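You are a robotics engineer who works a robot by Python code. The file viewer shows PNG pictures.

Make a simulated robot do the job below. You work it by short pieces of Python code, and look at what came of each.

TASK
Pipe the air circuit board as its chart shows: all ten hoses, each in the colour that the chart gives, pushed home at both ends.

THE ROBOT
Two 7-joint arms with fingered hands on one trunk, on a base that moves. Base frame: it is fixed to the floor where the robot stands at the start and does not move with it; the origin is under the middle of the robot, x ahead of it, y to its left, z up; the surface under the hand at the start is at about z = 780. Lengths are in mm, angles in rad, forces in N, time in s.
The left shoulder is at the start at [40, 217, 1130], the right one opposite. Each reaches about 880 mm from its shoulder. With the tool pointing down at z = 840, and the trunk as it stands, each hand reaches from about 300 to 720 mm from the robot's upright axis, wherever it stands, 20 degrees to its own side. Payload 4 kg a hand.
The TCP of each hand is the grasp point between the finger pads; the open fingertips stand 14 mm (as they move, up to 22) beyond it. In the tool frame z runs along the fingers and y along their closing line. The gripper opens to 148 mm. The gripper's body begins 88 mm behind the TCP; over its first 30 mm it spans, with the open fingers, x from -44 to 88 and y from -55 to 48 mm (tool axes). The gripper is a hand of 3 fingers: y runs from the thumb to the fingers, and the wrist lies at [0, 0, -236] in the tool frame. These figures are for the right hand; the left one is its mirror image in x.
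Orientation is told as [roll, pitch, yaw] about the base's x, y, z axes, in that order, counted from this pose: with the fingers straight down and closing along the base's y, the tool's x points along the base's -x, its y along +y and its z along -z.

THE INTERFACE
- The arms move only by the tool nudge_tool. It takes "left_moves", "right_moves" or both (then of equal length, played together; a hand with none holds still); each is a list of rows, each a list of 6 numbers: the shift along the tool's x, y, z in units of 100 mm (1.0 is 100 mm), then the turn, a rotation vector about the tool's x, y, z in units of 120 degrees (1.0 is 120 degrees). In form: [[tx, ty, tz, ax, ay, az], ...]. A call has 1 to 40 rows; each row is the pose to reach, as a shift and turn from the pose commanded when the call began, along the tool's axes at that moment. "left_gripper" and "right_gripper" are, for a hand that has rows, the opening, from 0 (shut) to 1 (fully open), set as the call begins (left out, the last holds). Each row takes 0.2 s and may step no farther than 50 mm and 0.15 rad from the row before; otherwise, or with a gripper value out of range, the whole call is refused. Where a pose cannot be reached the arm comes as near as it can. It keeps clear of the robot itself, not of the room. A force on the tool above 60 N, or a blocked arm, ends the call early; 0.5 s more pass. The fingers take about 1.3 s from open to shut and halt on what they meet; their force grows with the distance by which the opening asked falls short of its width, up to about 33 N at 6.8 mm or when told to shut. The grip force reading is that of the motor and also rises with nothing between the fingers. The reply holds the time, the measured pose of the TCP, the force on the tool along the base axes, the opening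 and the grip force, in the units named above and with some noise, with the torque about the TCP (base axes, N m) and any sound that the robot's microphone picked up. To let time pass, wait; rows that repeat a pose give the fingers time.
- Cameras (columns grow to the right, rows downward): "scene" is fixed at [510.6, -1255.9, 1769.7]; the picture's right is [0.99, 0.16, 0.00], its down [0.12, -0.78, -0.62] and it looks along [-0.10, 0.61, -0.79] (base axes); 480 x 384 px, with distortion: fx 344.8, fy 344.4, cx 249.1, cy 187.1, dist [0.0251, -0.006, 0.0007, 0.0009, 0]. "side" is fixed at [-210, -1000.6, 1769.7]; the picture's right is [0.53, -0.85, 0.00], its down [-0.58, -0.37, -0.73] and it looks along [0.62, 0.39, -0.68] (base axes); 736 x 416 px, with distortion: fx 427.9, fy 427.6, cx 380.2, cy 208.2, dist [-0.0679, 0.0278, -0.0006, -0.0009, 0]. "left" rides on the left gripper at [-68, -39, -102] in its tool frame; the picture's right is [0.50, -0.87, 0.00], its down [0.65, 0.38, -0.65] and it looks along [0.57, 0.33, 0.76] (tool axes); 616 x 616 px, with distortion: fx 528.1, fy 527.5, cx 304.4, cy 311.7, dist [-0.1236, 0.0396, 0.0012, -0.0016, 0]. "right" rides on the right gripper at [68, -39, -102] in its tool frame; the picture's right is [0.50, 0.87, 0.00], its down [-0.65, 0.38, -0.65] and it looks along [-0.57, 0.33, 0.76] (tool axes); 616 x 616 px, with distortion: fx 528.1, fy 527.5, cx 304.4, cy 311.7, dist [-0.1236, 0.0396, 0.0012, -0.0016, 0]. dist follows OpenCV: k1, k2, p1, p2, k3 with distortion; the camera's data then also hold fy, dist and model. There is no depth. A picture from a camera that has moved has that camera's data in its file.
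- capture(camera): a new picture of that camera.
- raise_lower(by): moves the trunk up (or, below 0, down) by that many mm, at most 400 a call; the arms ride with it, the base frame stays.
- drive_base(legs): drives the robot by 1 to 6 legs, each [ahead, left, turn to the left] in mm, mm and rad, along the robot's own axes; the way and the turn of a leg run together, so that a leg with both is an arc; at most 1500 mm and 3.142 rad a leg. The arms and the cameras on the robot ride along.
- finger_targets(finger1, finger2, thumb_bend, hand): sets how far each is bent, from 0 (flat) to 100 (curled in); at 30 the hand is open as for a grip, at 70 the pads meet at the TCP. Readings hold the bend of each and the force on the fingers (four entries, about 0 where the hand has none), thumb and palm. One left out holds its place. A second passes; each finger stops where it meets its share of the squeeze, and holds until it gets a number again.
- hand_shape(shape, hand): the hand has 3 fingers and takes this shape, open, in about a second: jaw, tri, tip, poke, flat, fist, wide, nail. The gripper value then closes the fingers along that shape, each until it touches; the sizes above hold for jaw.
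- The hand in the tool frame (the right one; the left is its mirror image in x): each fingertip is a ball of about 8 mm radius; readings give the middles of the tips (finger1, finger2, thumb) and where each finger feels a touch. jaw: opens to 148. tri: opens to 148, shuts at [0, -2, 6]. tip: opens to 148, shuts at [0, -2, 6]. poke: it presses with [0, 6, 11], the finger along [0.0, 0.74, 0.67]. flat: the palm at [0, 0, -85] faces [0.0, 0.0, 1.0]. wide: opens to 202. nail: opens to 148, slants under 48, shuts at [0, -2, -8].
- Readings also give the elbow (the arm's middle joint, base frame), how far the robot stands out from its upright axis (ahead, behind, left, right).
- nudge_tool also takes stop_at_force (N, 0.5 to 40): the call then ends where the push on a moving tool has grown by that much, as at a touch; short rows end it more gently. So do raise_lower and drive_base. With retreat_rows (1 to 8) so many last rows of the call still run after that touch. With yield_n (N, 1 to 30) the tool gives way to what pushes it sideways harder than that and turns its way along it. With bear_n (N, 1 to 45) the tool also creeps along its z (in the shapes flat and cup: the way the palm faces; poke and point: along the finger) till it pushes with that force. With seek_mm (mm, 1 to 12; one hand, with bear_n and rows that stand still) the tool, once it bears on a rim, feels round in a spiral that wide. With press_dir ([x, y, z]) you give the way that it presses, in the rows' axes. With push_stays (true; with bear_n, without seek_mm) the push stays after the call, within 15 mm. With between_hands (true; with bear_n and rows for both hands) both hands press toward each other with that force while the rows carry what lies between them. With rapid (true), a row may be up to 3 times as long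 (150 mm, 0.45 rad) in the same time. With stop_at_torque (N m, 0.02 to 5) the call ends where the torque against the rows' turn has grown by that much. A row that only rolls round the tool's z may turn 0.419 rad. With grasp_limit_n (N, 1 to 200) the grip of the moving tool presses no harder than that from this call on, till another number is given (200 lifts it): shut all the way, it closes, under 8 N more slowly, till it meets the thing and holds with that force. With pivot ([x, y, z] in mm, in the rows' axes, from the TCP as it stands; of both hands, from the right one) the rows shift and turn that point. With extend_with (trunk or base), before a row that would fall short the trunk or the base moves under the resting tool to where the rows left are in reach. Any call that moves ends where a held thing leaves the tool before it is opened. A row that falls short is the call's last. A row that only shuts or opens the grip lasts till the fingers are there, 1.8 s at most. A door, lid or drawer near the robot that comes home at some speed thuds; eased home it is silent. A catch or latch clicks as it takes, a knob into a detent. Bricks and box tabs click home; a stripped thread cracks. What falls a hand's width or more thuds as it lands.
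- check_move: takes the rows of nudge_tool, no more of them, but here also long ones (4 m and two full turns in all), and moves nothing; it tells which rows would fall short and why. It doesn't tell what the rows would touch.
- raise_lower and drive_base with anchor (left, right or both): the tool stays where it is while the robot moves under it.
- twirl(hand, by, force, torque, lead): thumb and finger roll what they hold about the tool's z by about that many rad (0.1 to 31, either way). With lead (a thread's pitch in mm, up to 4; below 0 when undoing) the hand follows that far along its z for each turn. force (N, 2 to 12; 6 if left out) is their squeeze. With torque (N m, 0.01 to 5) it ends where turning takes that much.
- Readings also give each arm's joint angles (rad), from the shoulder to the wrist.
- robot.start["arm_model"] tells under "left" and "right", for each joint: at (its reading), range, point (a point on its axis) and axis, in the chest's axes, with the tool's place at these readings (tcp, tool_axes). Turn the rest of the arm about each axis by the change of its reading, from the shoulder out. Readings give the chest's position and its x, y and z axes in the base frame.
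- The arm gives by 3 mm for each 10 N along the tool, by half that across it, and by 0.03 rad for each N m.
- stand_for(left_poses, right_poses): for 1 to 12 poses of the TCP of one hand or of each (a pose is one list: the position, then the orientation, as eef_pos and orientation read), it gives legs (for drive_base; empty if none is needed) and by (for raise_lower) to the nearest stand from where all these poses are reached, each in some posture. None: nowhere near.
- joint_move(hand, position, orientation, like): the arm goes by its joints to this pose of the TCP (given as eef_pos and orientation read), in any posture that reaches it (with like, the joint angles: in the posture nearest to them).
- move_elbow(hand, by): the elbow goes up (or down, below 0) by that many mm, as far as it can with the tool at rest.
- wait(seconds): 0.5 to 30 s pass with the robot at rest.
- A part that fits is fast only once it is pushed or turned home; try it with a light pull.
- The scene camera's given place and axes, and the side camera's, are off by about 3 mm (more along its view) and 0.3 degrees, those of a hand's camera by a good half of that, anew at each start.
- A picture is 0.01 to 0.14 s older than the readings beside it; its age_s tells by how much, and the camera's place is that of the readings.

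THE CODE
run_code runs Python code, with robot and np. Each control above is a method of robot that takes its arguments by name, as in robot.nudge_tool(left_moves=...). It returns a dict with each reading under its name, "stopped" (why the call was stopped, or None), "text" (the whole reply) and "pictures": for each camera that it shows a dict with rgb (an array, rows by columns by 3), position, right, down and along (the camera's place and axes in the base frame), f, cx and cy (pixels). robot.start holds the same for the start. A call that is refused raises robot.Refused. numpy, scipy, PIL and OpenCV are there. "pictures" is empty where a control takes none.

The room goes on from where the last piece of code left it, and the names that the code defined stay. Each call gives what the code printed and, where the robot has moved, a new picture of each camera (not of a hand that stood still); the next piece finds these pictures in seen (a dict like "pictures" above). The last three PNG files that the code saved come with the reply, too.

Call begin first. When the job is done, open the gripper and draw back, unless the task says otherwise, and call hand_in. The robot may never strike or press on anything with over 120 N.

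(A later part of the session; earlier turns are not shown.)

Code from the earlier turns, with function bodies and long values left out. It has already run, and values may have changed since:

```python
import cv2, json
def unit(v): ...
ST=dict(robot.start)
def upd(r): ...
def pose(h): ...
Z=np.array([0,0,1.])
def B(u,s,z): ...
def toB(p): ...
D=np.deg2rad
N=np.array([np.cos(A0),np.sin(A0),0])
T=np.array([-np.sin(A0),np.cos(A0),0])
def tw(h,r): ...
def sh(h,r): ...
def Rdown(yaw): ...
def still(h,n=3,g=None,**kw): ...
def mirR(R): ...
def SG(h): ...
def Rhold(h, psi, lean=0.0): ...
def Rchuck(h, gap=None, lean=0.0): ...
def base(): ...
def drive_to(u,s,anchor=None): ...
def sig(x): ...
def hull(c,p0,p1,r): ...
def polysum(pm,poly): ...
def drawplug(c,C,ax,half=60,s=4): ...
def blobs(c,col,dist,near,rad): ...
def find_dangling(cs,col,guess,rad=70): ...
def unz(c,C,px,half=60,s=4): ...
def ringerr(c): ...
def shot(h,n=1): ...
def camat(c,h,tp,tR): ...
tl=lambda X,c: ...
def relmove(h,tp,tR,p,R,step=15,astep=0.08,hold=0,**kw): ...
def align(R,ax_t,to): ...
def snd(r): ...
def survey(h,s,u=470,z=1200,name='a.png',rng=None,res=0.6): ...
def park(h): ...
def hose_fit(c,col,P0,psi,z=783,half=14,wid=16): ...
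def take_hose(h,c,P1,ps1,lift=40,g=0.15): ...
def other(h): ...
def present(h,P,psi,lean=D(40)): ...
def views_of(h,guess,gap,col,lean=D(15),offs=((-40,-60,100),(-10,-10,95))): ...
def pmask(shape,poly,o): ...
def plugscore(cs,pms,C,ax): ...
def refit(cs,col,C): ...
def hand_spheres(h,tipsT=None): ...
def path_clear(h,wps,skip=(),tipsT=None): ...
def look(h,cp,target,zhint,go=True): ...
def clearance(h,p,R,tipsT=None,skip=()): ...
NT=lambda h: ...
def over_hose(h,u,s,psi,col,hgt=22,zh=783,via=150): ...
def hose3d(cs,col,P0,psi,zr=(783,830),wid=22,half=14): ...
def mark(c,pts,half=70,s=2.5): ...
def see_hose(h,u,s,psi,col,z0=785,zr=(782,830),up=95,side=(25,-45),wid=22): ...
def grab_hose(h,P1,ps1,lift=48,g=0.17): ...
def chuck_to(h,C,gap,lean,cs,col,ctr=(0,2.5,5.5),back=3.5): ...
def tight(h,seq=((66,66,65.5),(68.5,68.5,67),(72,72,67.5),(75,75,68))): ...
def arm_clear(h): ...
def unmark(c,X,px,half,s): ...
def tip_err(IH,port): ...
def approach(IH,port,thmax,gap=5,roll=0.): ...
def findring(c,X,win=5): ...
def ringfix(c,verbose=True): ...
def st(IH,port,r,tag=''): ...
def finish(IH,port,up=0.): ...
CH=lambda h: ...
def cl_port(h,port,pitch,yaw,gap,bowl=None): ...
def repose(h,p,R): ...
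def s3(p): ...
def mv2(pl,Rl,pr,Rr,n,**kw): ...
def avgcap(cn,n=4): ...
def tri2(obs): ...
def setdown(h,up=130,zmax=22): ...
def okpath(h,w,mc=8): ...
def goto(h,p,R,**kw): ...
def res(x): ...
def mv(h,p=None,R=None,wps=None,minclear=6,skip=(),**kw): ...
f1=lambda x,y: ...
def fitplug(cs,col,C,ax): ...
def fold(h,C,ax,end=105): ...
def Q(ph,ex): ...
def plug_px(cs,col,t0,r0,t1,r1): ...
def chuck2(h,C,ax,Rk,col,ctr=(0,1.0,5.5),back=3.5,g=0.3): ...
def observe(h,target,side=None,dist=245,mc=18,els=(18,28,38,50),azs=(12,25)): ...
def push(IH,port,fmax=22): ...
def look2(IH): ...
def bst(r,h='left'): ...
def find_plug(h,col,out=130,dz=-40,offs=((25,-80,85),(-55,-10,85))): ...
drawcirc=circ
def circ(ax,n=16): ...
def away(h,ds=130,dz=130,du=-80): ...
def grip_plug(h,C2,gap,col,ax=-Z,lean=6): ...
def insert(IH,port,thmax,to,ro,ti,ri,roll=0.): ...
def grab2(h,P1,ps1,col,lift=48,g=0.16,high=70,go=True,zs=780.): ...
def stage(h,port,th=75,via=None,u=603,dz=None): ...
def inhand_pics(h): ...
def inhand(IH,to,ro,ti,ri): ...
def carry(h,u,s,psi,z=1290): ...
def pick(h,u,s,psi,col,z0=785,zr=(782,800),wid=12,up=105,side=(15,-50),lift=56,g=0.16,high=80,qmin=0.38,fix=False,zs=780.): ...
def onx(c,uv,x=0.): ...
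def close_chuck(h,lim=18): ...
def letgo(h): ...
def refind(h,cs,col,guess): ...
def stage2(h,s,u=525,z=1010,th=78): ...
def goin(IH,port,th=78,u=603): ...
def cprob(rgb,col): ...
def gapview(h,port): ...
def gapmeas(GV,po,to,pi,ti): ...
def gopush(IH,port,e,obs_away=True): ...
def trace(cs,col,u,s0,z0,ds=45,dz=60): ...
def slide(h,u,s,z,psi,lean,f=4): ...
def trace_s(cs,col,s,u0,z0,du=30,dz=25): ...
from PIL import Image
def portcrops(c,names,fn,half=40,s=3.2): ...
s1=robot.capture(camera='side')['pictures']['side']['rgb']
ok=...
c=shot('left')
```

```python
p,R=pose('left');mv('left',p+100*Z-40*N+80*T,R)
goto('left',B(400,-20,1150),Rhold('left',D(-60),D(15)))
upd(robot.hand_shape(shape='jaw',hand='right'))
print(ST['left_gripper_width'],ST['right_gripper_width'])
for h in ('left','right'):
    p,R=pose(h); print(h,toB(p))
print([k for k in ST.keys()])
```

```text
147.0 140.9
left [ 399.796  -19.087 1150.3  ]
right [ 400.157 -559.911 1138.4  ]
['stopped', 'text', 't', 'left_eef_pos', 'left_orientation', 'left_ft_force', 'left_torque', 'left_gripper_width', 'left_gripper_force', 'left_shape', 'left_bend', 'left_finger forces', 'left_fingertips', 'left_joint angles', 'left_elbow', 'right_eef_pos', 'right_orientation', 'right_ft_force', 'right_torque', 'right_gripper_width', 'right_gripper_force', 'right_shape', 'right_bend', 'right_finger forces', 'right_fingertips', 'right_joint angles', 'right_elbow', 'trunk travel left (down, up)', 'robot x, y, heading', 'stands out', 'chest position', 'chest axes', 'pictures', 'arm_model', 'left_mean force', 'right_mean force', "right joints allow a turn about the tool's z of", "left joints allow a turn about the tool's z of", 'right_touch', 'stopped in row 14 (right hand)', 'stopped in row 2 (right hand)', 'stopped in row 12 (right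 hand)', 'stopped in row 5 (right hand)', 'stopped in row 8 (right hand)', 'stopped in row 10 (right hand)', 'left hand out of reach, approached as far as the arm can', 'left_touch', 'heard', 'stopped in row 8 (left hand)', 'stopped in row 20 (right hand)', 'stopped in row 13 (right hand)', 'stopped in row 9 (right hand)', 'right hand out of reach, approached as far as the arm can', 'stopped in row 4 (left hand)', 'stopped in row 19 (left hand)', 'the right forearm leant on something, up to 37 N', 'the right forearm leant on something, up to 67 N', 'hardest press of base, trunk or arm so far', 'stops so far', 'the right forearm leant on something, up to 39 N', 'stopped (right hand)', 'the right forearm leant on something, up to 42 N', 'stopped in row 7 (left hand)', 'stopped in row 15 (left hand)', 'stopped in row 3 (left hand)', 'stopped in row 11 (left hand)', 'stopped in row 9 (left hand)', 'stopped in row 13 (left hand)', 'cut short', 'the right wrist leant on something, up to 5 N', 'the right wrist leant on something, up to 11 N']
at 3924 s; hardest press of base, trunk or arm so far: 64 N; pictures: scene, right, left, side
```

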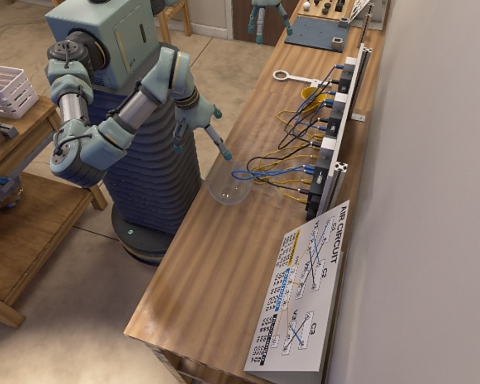

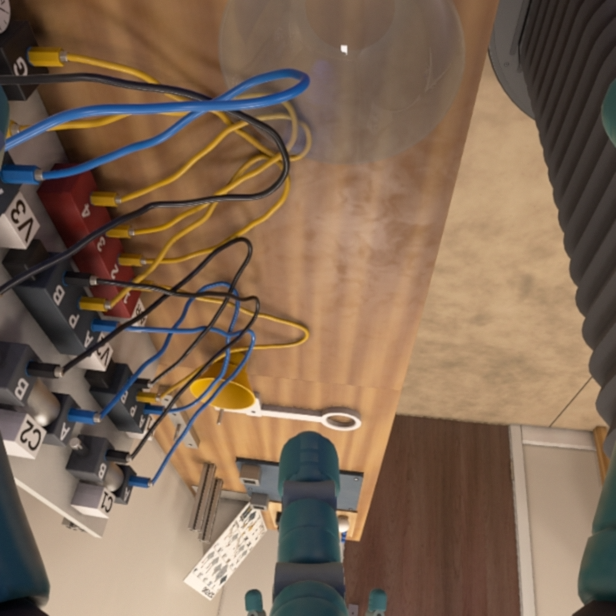

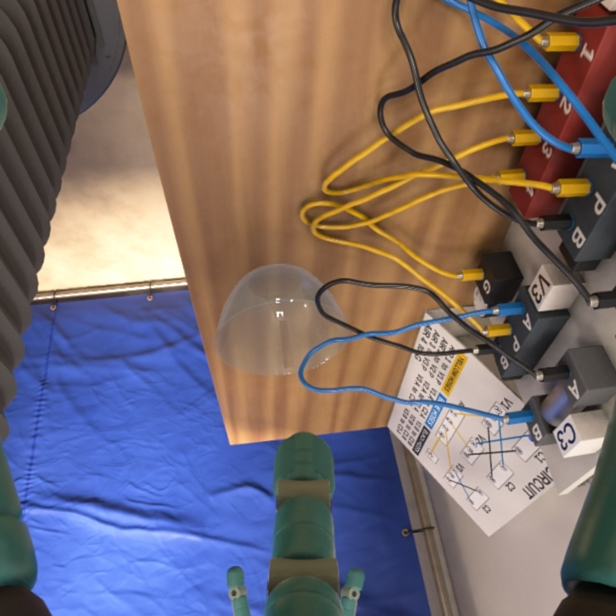

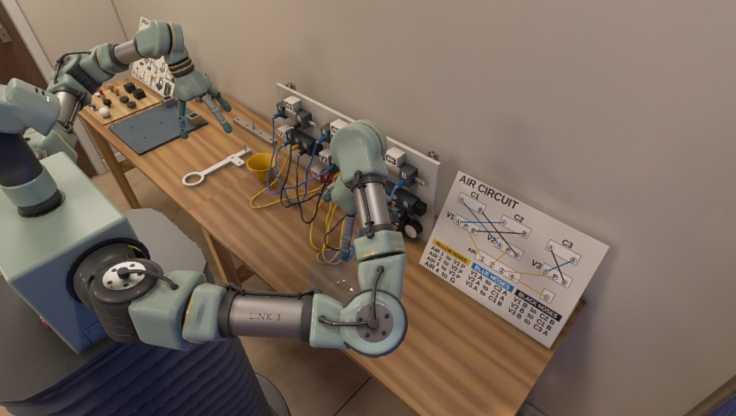

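```python
upd(robot.wait(seconds=5))
for cam,fn,box,f in (('side','a.png',(40,0,640,416),1.5),('scene','b.png',(0,0,400,384),1.6)):
    s0=robot.start['pictures'][cam]['rgb'];s1=robot.capture(camera=cam)['pictures'][cam]['rgb']
    x0,y0,x1,y1=box
    ims=[cv2.resize(x[y0:y1,x0:x1],None,fx=f,fy=f,interpolation=cv2.INTER_CUBIC) for x in (s0,s1)]
    Image.fromarray(np.vstack(ims) if cam=='side' else np.hstack(ims)).save(fn)
print(ST['text'][-600:])
```

```text
: jaw
right_bend: [30.0, 30.0, 30.0]
right_finger forces: [0.1, 0.1, 0.0, 0.1, 0.1, 0.0]
right_fingertips: [[71.1, 40.1, 6.0], [-70.0, 41.0, 6.0], [0.3, -82.2, 5.9]]
right_joint angles: [1.431, 0.99, -0.906, 1.937, 2.58, -2.33, -0.778]
right_elbow: [68.7, -811.0, 1222.9]
trunk travel left (down, up): [-402.0, 103.0]
robot x, y, heading: [-107.9, -271.3, -0.159]
stands out: [549.0, 276.0, 582.0, 588.0]
chest position: [-102.5, -270.5, 1233.9]
chest axes: [[0.9875, -0.1578, -0.0041], [0.1578, 0.9875, 0.0001], [0.004, -0.0007, 1.0]]
hardest press of base, trunk or arm so far: 64 N
stops so far: 2
at 3929 s; hardest press of base, trunk or arm so far: 64 N; pictures: scene, right, side, a.png, b.png
```

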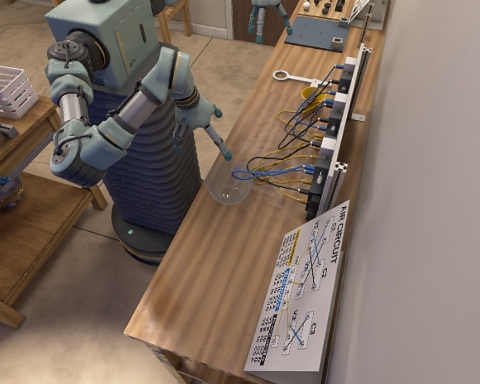

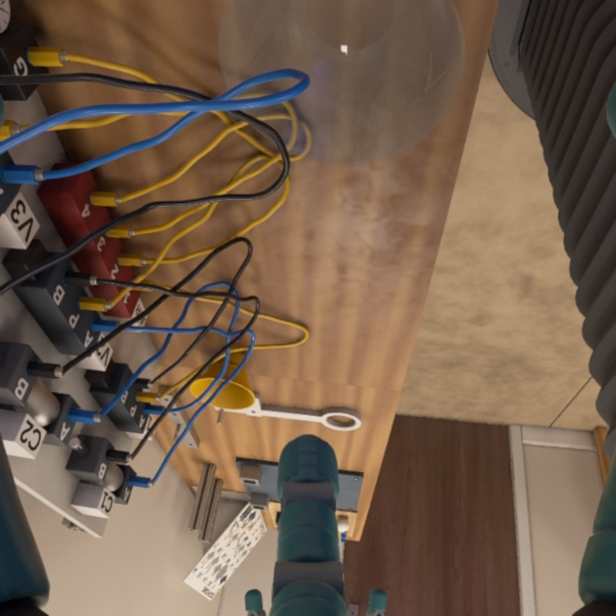

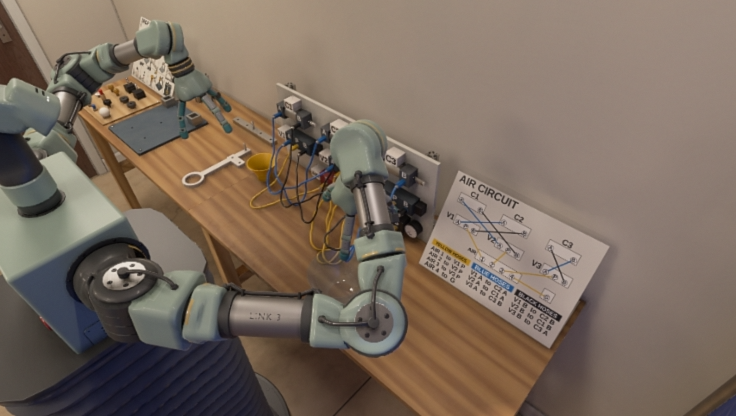

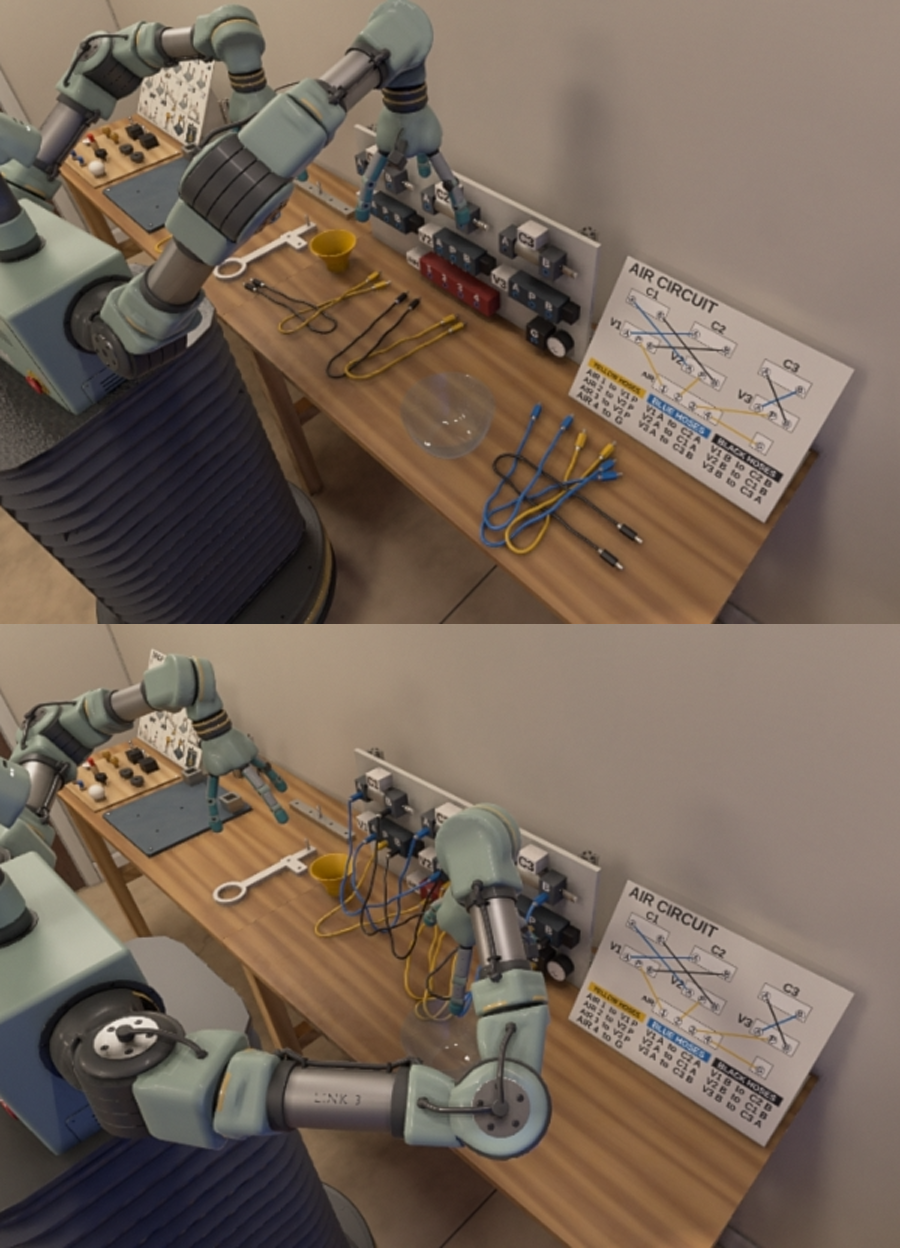

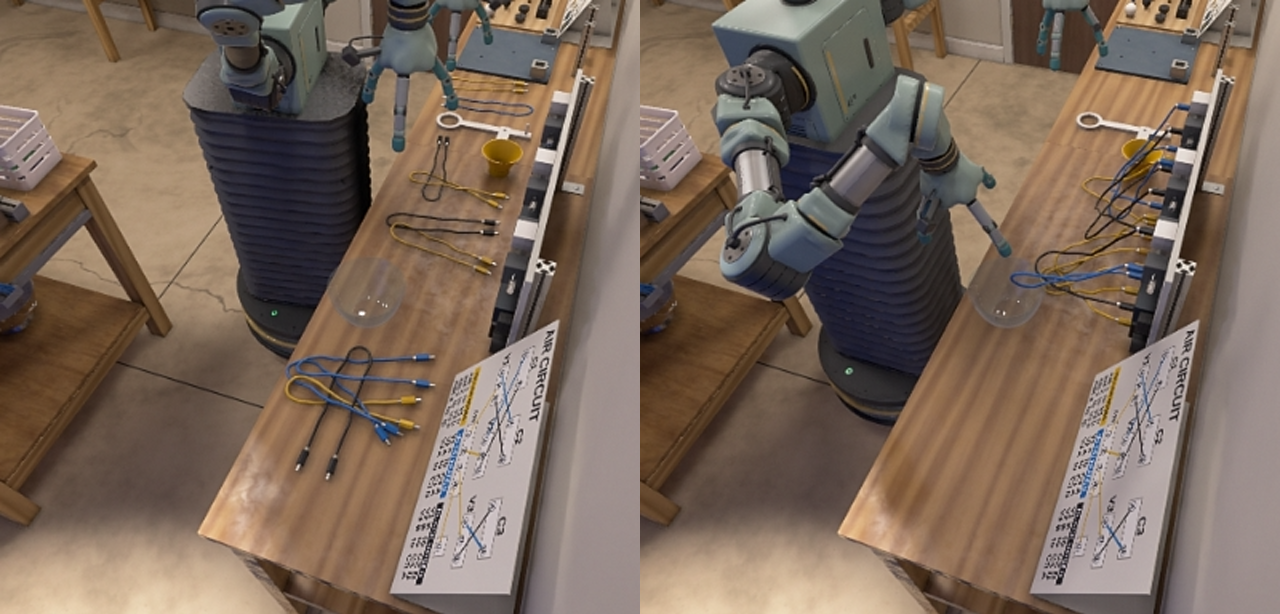

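Request:
hand_in()

```text
Handed in.
```

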